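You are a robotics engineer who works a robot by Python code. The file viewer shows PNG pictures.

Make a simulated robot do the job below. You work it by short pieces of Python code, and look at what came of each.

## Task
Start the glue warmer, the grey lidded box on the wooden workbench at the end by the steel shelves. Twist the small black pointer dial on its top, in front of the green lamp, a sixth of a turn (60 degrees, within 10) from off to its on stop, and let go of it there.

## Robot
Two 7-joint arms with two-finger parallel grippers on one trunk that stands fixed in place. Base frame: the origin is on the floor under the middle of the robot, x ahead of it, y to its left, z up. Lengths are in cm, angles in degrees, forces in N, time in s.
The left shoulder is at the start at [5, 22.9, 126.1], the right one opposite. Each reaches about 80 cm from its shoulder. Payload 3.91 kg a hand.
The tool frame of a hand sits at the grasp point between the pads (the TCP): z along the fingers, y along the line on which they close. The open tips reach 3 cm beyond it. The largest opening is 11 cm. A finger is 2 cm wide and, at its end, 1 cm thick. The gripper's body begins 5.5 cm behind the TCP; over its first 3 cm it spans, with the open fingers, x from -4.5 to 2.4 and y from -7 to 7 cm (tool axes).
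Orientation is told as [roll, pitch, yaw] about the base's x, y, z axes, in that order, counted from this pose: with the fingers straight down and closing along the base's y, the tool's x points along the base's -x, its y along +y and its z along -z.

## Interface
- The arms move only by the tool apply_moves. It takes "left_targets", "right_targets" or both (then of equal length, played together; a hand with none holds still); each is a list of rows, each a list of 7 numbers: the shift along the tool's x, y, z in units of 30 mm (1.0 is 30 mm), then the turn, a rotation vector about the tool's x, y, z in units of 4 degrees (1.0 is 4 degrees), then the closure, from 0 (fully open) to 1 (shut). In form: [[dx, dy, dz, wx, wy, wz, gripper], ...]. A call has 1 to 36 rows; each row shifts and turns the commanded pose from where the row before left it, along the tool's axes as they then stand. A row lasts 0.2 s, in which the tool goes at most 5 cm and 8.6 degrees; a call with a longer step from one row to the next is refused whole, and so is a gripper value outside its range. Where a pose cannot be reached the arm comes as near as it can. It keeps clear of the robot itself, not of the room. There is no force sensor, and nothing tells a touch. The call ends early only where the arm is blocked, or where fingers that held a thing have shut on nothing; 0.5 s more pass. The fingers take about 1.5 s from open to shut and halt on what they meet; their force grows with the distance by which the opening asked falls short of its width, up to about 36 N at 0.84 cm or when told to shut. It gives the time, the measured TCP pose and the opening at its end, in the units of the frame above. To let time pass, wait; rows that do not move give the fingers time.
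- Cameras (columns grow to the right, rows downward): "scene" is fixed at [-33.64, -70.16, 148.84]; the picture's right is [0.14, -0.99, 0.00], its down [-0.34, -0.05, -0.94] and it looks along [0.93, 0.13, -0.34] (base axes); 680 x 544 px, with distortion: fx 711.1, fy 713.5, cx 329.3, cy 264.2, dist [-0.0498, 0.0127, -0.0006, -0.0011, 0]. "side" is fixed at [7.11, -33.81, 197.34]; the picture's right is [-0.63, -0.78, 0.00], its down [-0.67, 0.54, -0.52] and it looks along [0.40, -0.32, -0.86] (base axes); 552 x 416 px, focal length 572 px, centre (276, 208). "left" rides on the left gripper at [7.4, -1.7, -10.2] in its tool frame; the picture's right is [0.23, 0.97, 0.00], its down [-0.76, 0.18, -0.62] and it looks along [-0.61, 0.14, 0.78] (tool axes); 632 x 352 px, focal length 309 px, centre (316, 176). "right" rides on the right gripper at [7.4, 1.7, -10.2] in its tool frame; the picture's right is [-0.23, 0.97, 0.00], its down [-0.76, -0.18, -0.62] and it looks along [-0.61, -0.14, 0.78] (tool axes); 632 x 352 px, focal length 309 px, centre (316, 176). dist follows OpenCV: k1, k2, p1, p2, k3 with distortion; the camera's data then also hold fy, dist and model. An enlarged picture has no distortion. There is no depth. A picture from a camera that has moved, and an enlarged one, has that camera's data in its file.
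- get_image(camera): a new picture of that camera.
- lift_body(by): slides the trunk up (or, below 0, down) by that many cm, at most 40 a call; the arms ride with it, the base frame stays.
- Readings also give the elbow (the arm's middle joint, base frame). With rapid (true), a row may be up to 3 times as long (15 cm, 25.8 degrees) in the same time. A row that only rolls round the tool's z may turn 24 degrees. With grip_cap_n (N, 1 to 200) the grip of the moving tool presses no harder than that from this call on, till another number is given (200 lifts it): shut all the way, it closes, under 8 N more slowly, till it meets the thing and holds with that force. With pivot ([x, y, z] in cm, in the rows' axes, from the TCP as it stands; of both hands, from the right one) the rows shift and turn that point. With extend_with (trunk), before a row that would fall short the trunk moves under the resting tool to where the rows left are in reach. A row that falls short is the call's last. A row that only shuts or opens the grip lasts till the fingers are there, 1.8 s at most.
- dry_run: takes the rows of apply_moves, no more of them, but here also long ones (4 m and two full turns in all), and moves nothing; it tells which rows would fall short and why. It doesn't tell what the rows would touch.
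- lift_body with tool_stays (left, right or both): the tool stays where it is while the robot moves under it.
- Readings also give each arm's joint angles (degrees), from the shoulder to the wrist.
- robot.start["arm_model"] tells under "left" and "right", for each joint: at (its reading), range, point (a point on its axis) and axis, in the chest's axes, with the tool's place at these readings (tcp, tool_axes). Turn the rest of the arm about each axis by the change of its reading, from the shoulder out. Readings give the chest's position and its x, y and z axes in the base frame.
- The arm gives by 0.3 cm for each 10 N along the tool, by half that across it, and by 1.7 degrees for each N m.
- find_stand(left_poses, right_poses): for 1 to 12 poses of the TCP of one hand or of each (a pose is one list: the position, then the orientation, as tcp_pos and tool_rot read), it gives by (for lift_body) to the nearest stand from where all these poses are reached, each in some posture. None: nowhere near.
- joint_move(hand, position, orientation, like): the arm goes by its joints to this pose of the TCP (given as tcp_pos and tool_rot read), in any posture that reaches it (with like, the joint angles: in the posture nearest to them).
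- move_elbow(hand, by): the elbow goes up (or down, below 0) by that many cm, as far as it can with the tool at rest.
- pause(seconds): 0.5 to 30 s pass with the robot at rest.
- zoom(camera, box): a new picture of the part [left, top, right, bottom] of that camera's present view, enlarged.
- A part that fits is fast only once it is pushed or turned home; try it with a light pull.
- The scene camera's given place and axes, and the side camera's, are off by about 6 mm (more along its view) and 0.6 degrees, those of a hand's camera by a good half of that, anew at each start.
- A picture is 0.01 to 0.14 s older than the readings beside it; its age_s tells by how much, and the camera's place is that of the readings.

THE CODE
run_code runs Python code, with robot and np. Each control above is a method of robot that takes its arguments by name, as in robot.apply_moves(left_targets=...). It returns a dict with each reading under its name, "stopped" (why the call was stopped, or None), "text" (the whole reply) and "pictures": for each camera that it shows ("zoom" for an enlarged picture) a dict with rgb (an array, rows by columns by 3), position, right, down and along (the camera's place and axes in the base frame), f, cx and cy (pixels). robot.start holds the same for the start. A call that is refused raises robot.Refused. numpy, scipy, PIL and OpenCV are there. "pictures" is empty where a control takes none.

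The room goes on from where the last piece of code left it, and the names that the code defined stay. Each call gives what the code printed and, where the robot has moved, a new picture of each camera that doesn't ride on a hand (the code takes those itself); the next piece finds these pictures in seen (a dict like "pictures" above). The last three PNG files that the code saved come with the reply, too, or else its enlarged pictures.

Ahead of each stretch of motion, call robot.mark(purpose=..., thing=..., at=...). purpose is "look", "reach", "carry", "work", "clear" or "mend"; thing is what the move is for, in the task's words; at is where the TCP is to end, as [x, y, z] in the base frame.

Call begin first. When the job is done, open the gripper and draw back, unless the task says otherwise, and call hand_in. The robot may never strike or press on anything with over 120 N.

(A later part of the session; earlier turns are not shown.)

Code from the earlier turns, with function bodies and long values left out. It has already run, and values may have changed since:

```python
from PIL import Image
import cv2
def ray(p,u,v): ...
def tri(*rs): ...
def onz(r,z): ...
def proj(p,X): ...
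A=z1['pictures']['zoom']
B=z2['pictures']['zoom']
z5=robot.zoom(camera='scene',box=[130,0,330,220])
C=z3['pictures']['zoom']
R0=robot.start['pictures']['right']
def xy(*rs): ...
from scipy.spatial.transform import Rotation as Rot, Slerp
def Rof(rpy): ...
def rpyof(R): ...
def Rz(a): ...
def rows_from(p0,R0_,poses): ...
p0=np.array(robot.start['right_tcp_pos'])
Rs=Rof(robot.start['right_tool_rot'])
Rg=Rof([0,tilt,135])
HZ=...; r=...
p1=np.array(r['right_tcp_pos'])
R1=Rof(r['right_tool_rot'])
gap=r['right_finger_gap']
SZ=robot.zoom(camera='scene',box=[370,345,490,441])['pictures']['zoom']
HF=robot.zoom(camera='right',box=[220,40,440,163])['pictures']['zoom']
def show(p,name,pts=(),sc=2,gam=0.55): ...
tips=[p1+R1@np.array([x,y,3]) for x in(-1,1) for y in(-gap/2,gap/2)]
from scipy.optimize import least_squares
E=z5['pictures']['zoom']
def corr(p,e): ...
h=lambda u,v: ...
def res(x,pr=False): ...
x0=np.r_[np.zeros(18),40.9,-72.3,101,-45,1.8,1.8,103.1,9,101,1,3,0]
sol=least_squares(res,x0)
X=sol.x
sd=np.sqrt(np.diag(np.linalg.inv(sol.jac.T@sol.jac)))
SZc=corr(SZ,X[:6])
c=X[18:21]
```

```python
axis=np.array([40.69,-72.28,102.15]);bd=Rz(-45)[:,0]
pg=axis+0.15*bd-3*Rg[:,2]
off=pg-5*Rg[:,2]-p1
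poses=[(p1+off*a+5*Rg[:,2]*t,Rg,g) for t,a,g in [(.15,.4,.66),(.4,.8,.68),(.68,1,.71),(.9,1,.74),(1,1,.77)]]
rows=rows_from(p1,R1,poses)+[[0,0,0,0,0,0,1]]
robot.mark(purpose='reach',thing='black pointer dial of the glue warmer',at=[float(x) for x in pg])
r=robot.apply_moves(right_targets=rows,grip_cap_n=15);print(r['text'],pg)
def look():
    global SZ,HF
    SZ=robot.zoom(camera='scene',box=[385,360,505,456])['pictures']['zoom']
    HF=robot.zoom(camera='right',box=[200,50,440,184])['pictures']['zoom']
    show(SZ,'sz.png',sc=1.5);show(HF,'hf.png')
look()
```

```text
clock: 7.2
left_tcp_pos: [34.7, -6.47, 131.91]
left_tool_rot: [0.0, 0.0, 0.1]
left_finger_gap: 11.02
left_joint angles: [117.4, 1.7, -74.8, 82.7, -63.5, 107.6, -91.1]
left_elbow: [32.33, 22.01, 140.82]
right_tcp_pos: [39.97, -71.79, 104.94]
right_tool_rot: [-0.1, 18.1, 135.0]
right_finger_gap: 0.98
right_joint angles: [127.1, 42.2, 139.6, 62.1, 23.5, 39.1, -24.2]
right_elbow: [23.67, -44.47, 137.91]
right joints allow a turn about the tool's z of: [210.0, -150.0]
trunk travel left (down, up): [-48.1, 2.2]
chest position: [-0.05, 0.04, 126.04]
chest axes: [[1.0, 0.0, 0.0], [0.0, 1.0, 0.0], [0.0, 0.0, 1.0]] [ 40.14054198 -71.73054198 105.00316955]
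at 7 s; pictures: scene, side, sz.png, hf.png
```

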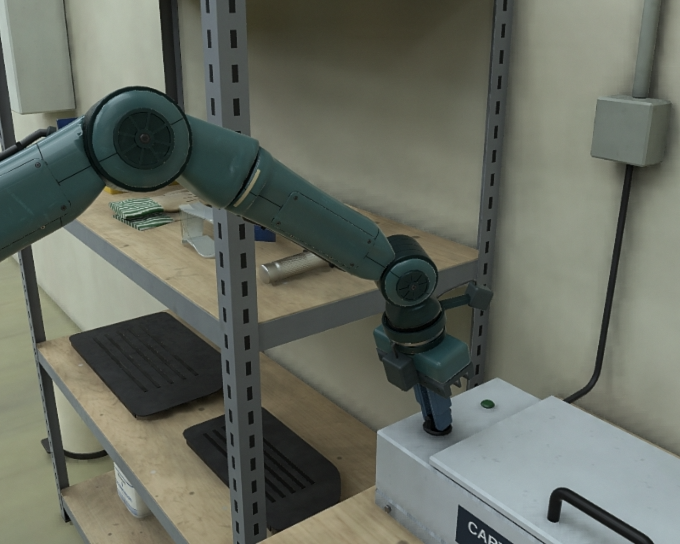

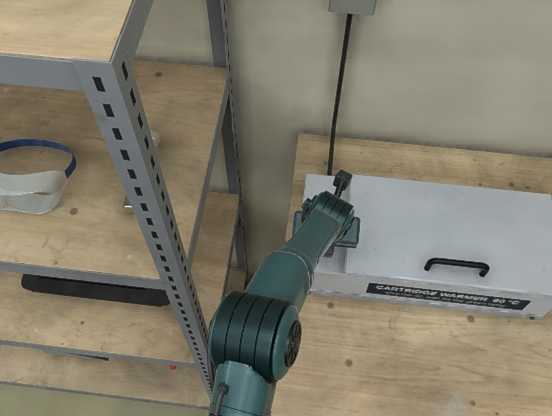

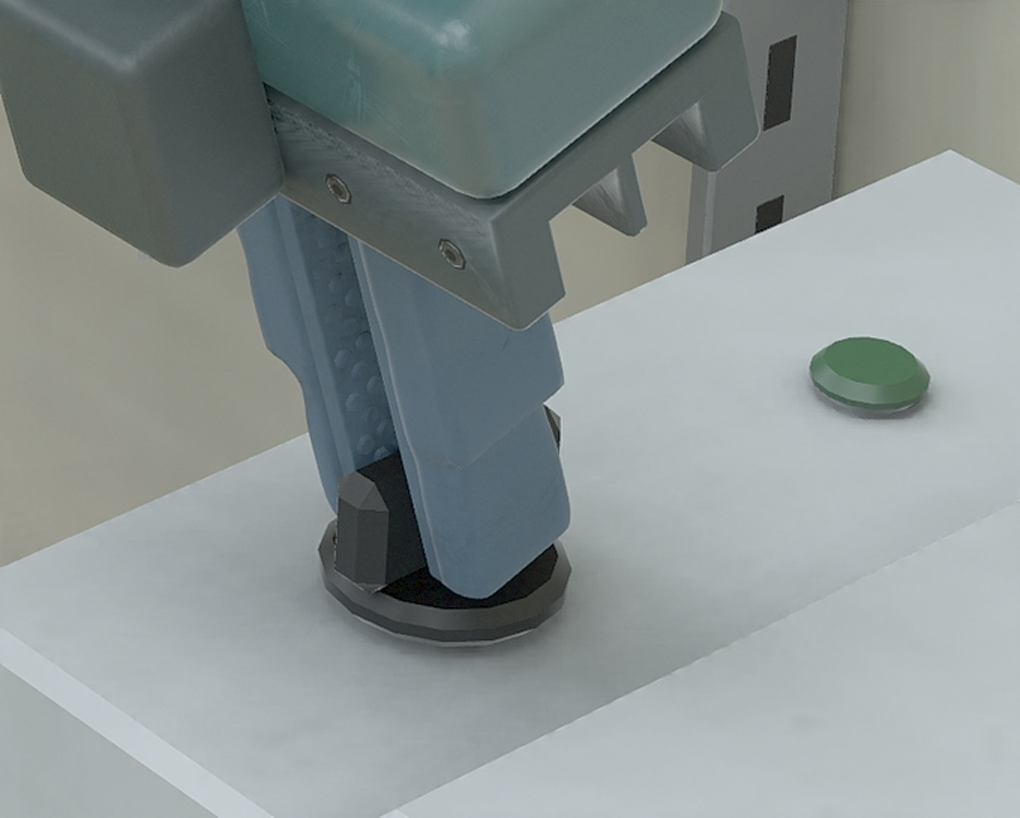

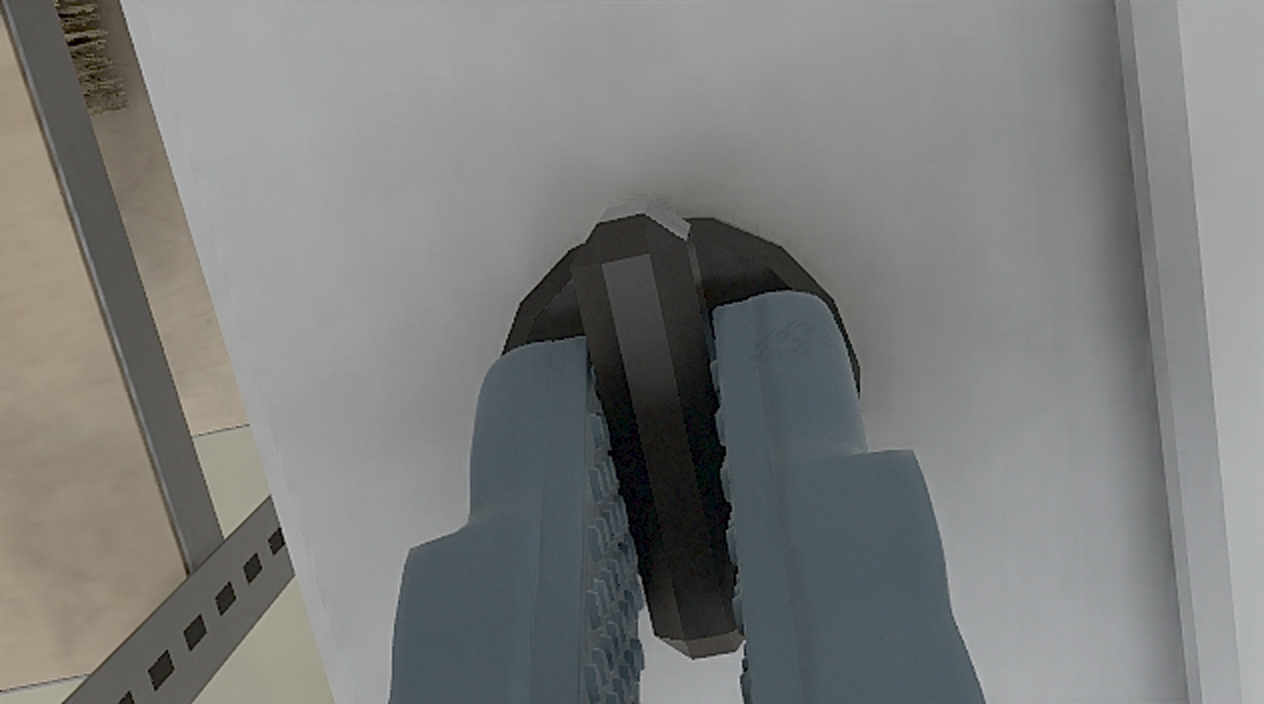

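```python
def pose_at(a): return axis+Rz(-a)@(pg-axis),Rz(-a)@Rg
def turn(a0,angs):
    return rows_from(*pose_at(a0),[(*pose_at(a),1) for a in angs])
robot.mark(purpose='work',thing='black pointer dial of the glue warmer',at=[float(x) for x in pose_at(60)[0]])
r=robot.apply_moves(right_targets=turn(0,[3,7.5,12]));print(r['text'])
look()
```

```text
clock: 8.2
left_tcp_pos: [34.66, -6.47, 131.92]
left_tool_rot: [0.0, 0.0, 0.0]
left_finger_gap: 11.02
left_joint angles: [117.4, 1.7, -74.8, 82.7, -63.5, 107.6, -91.1]
left_elbow: [32.33, 22.01, 140.82]
right_tcp_pos: [40.07, -71.62, 104.96]
right_tool_rot: [-0.1, 18.0, 123.1]
right_finger_gap: 0.98
right_joint angles: [123.4, 38.3, 136.7, 62.4, 27.2, 39.1, -11.7]
right_elbow: [25.2, -43.37, 137.59]
right joints allow a turn about the tool's z of: [200.0, -170.0]
trunk travel left (down, up): [-48.1, 2.2]
chest position: [-0.09, 0.05, 126.04]
chest axes: [[1.0, 0.0, 0.0003], [0.0, 1.0, -0.0001], [-0.0003, 0.0001, 1.0]]
at 8 s; pictures: scene, side, sz.png, hf.png
```

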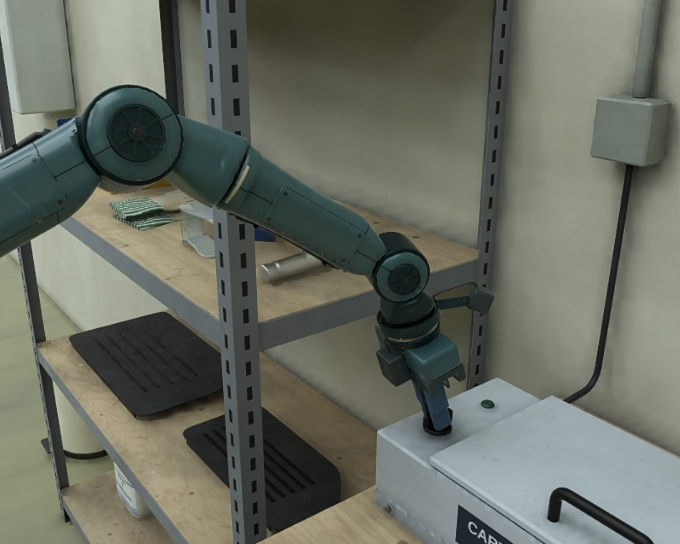

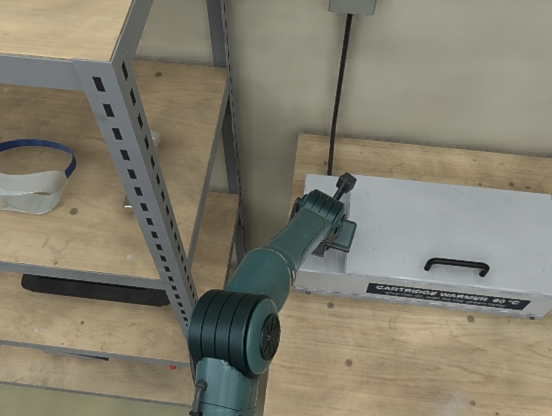

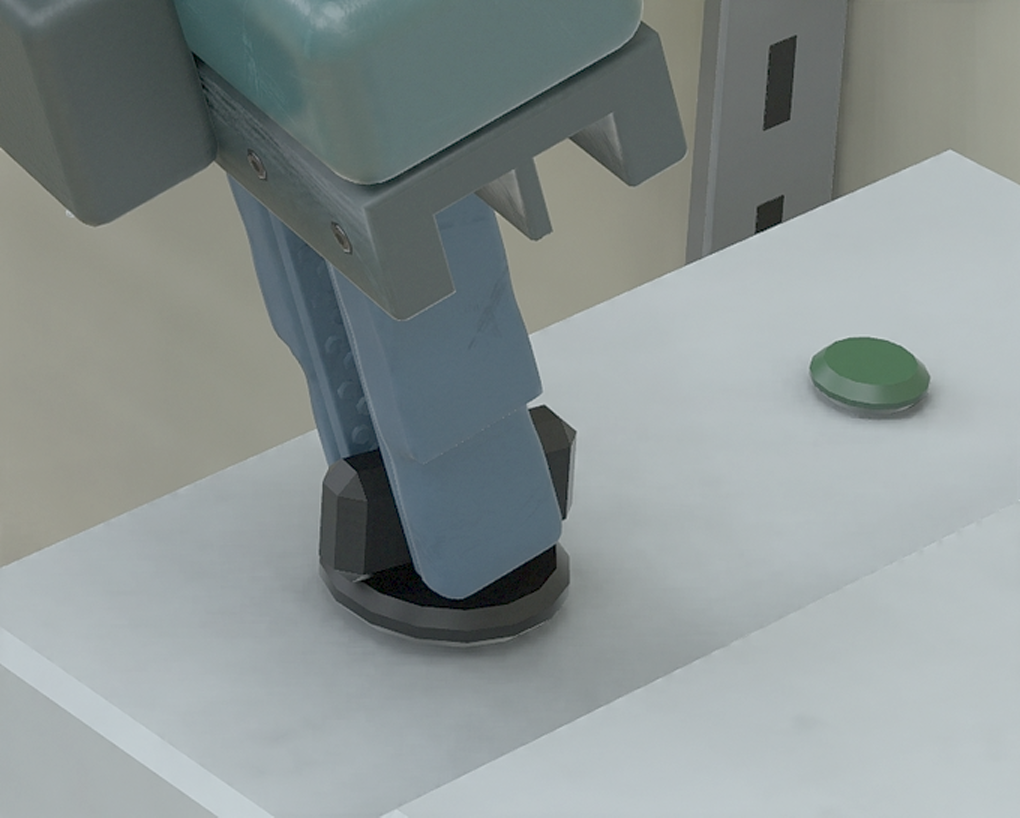

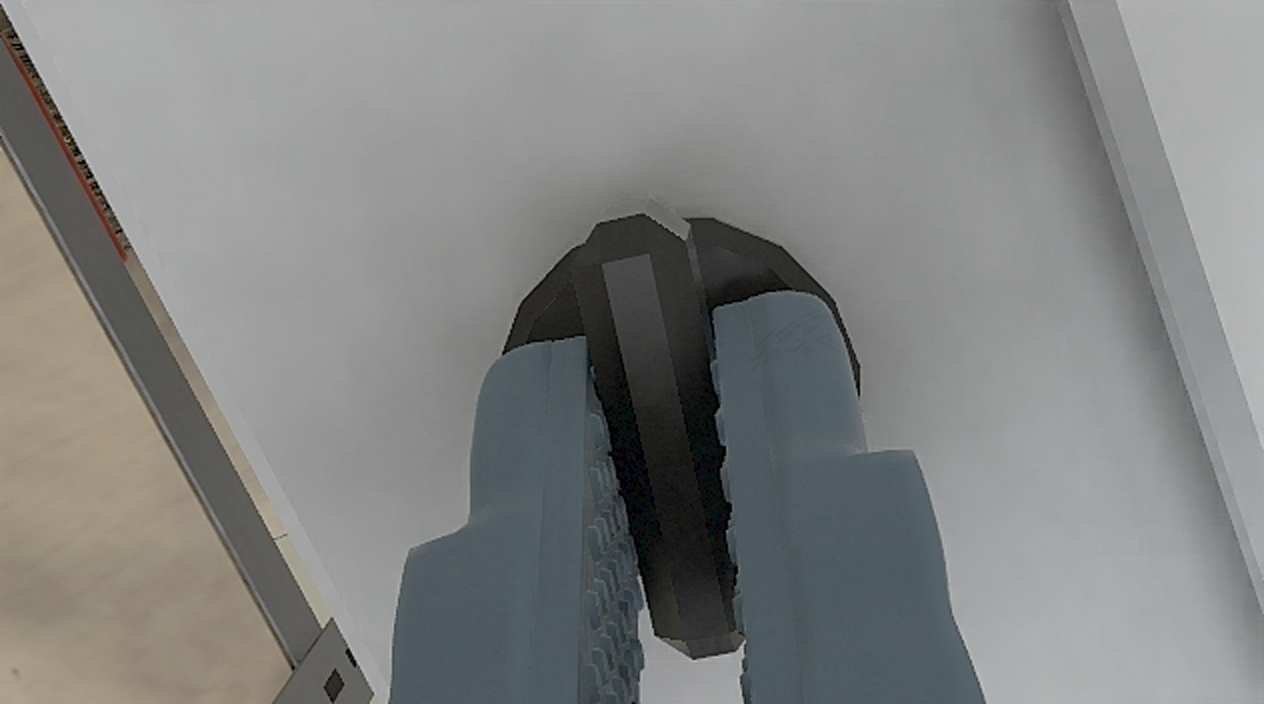

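```python
rows=turn(12,[16,22.5,29.5,36.5,43.5,50,55,58.5,61])
d=robot.dry_run(right_targets=rows)['text'];print(d)
if 'every row' in d:
    r=robot.apply_moves(right_targets=rows);print(r['text'])
    look()
```

```text
every row is in reach
clock: 10.4
left_tcp_pos: [34.66, -6.45, 131.92]
left_tool_rot: [0.0, 0.0, 0.1]
left_finger_gap: 11.02
left_joint angles: [117.4, 1.7, -74.8, 82.7, -63.5, 107.6, -91.1]
left_elbow: [32.33, 22.01, 140.82]
right_tcp_pos: [40.74, -71.5, 104.91]
right_tool_rot: [-0.1, 17.6, 74.7]
right_finger_gap: 0.98
right_joint angles: [106.0, 30.4, 124.2, 49.5, 37.1, 56.3, 43.0]
right_elbow: [29.96, -39.95, 132.07]
right joints allow a turn about the tool's z of: [130.0, -230.0]
trunk travel left (down, up): [-48.1, 2.2]
chest position: [-0.09, 0.06, 126.04]
chest axes: [[1.0, 0.0, 0.0003], [0.0, 1.0, -0.0002], [-0.0003, 0.0002, 1.0]]
at 10 s; pictures: scene, side, sz.png, hf.png
```

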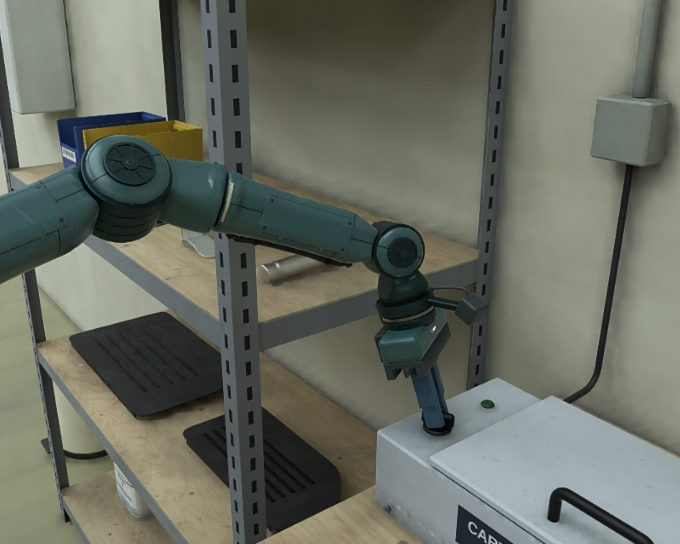

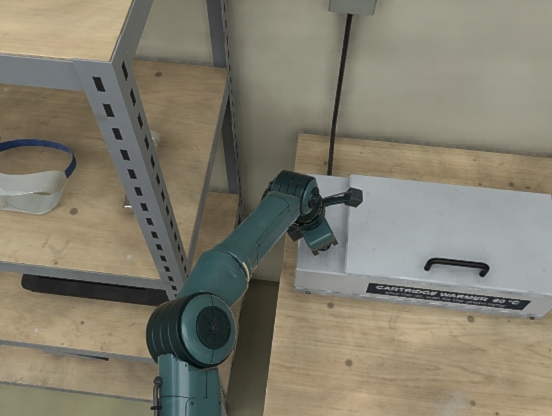

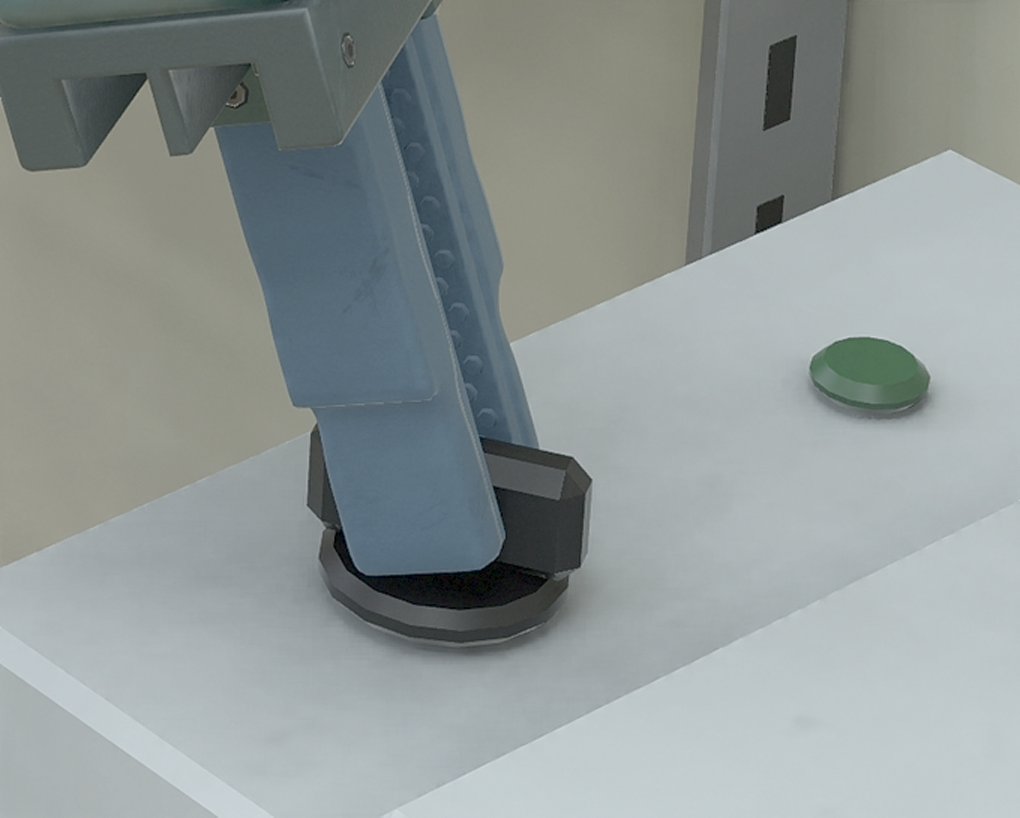

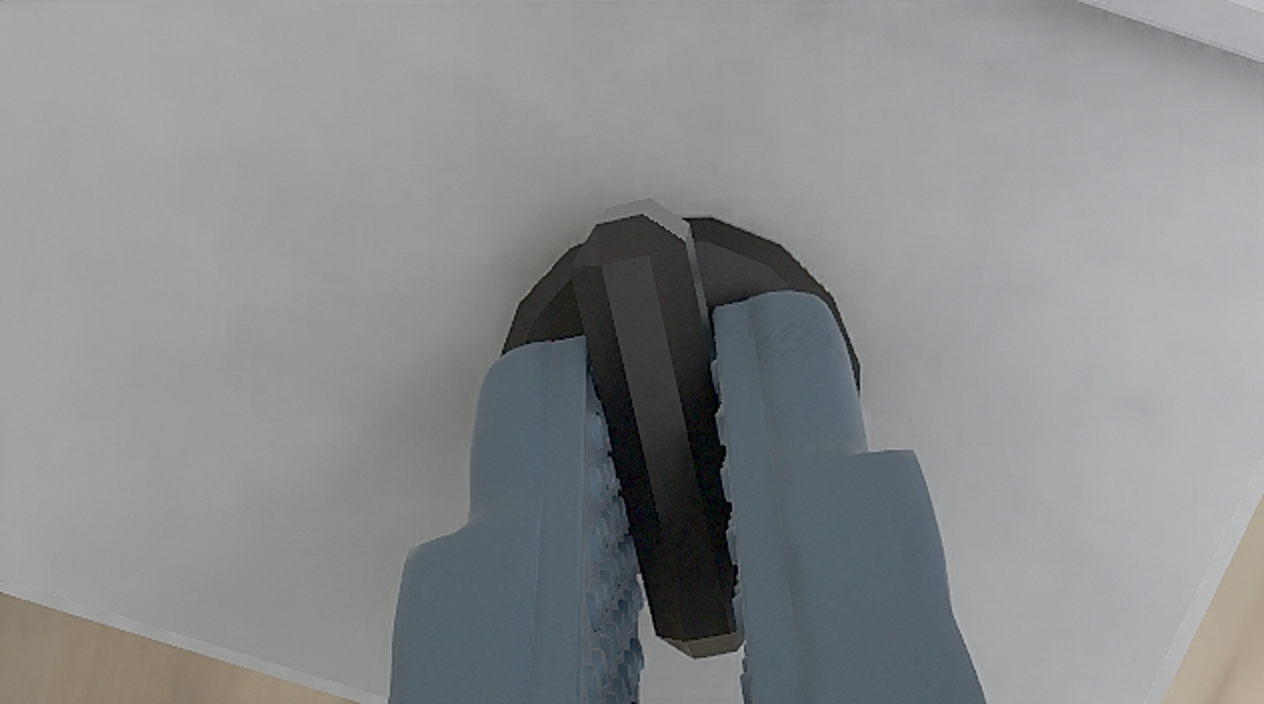

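```python
p2=np.array(r['right_tcp_pos']);R2=Rof(r['right_tool_rot'])
offs=[([0,0,0],.75),([0,.1,.8],.68),([0,.4,2.6],.55),([-.6,1.1,5],.4),([-1.9,2.1,7.5],.25),([-3.5,3.2,9.7],.1),([-4.9,4.1,11.3],0),([-5.5,4.5,12],0)]
rows=rows_from(p2,R2,[(p2+o,R2,g) for o,g in offs])
rows[0]=[0,0,0,0,0,0,.75]
d=robot.dry_run(right_targets=rows)['text'];print(d)
if 'every row' in d:
    robot.mark(purpose='clear',thing='black pointer dial of the glue warmer',at=[float(x) for x in p2+offs[-1][0]])
    r=robot.apply_moves(right_targets=rows);print(r['text'])
    SZ=robot.zoom(camera='scene',box=[385,360,505,456])['pictures']['zoom']
    d60=Rz(-105)[:,0];ct=np.array([40.69,-72.28,103.46])
    show(corr(SZ,X[:6]),'sz.png',[ct+1.68*d60,ct-1.68*d60],sc=1.5)
    H=robot.get_image(camera='right')['pictures']['right'];show(corr(H,X[12:18]),'h.png',gam=.8)
```

```text
every row is in reach
clock: 12.6
left_tcp_pos: [34.69, -6.49, 131.91]
left_tool_rot: [0.0, 0.0, 0.0]
left_finger_gap: 11.02
left_joint angles: [117.5, 1.6, -74.8, 82.5, -63.5, 107.7, -91.1]
left_elbow: [32.33, 22.01, 140.82]
right_tcp_pos: [35.39, -66.87, 117.24]
right_tool_rot: [-0.2, 17.9, 74.0]
right_finger_gap: 10.98
right_joint angles: [128.2, 16.8, 114.2, 75.3, 32.3, 56.2, 35.1]
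right_elbow: [28.25, -33.62, 143.42]
right joints allow a turn about the tool's z of: [150.0, -240.0]
trunk travel left (down, up): [-48.1, 2.2]
chest position: [0.03, 0.02, 126.09]
chest axes: [[1.0, 0.0, -0.0001], [0.0, 1.0, 0.0001], [0.0001, -0.0001, 1.0]]
at 13 s; pictures: scene, side, sz.png, h.png
```

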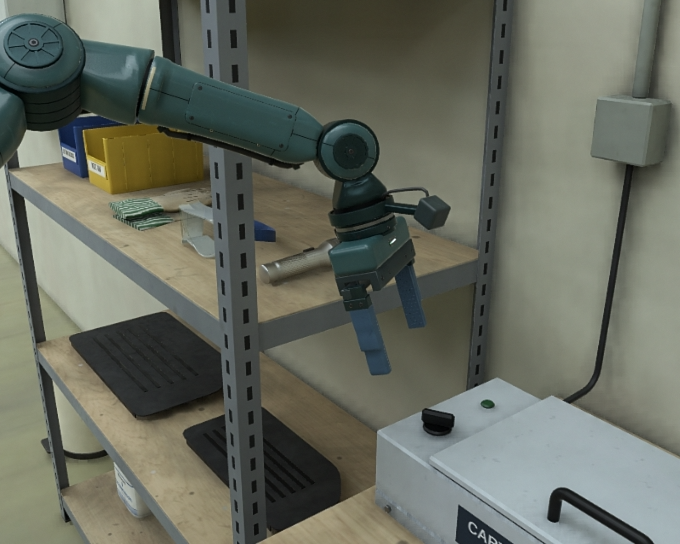

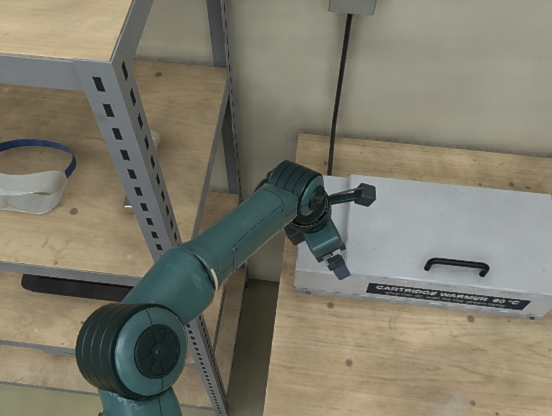

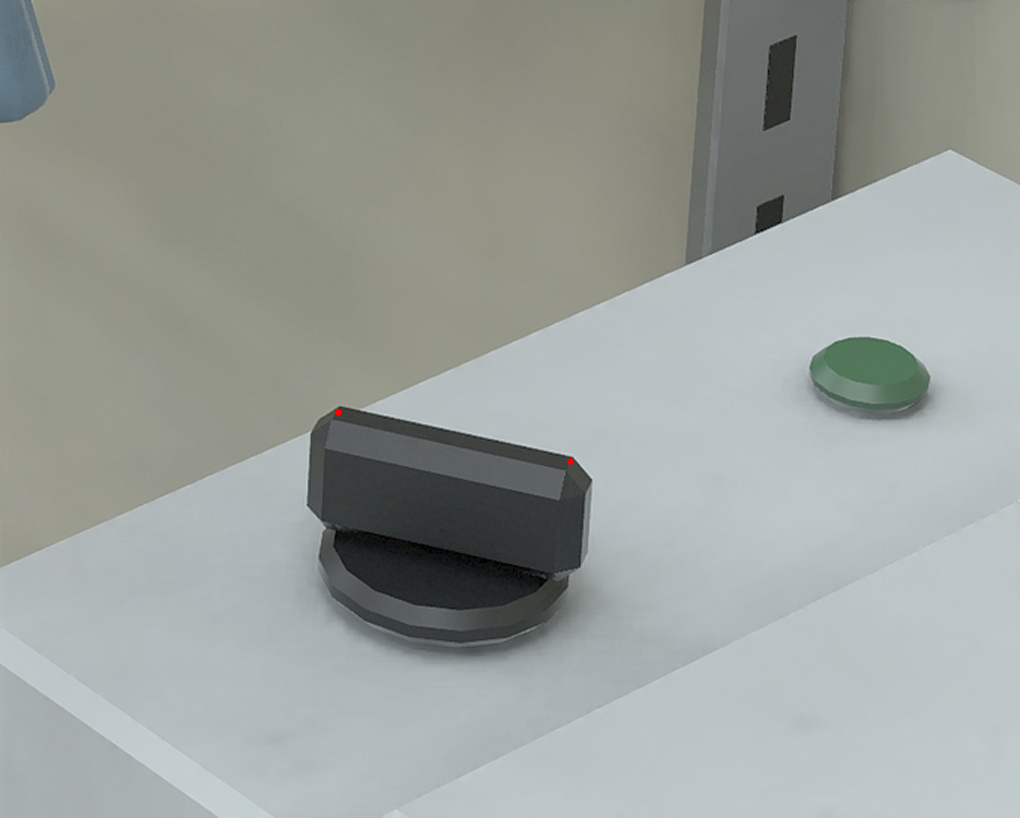

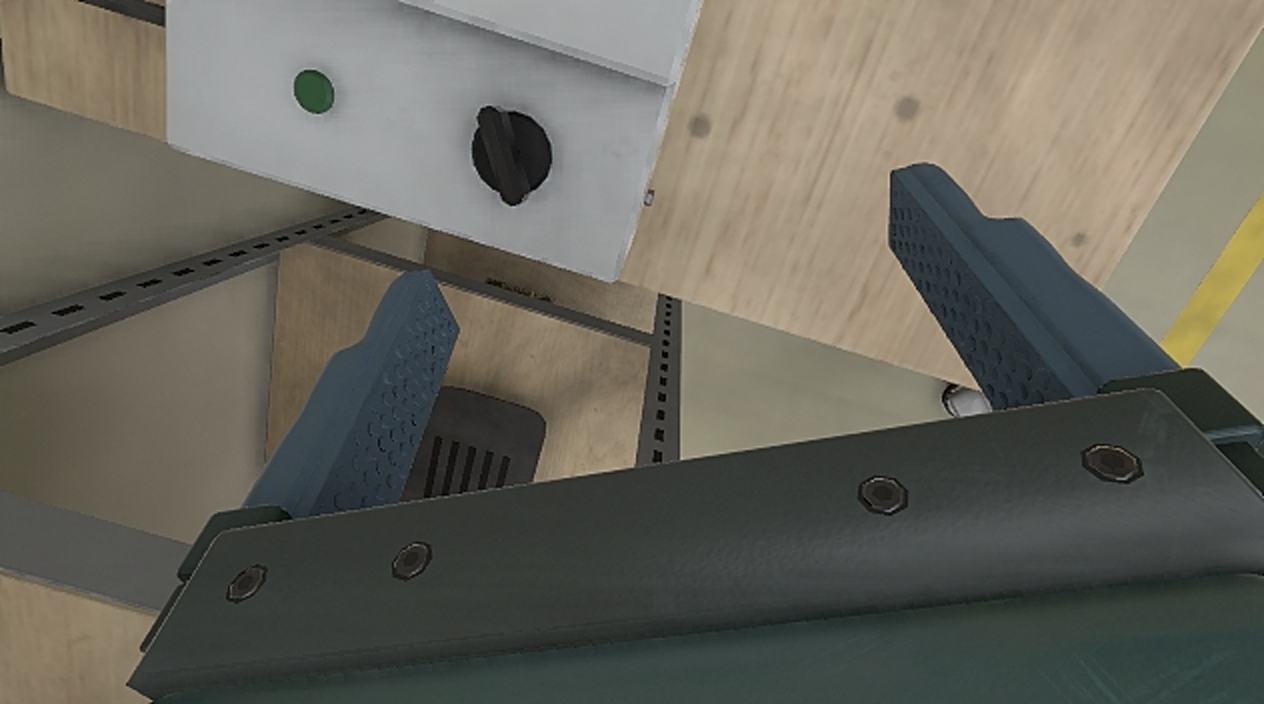

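Request:
hand_in()

```text
Handed in.
```

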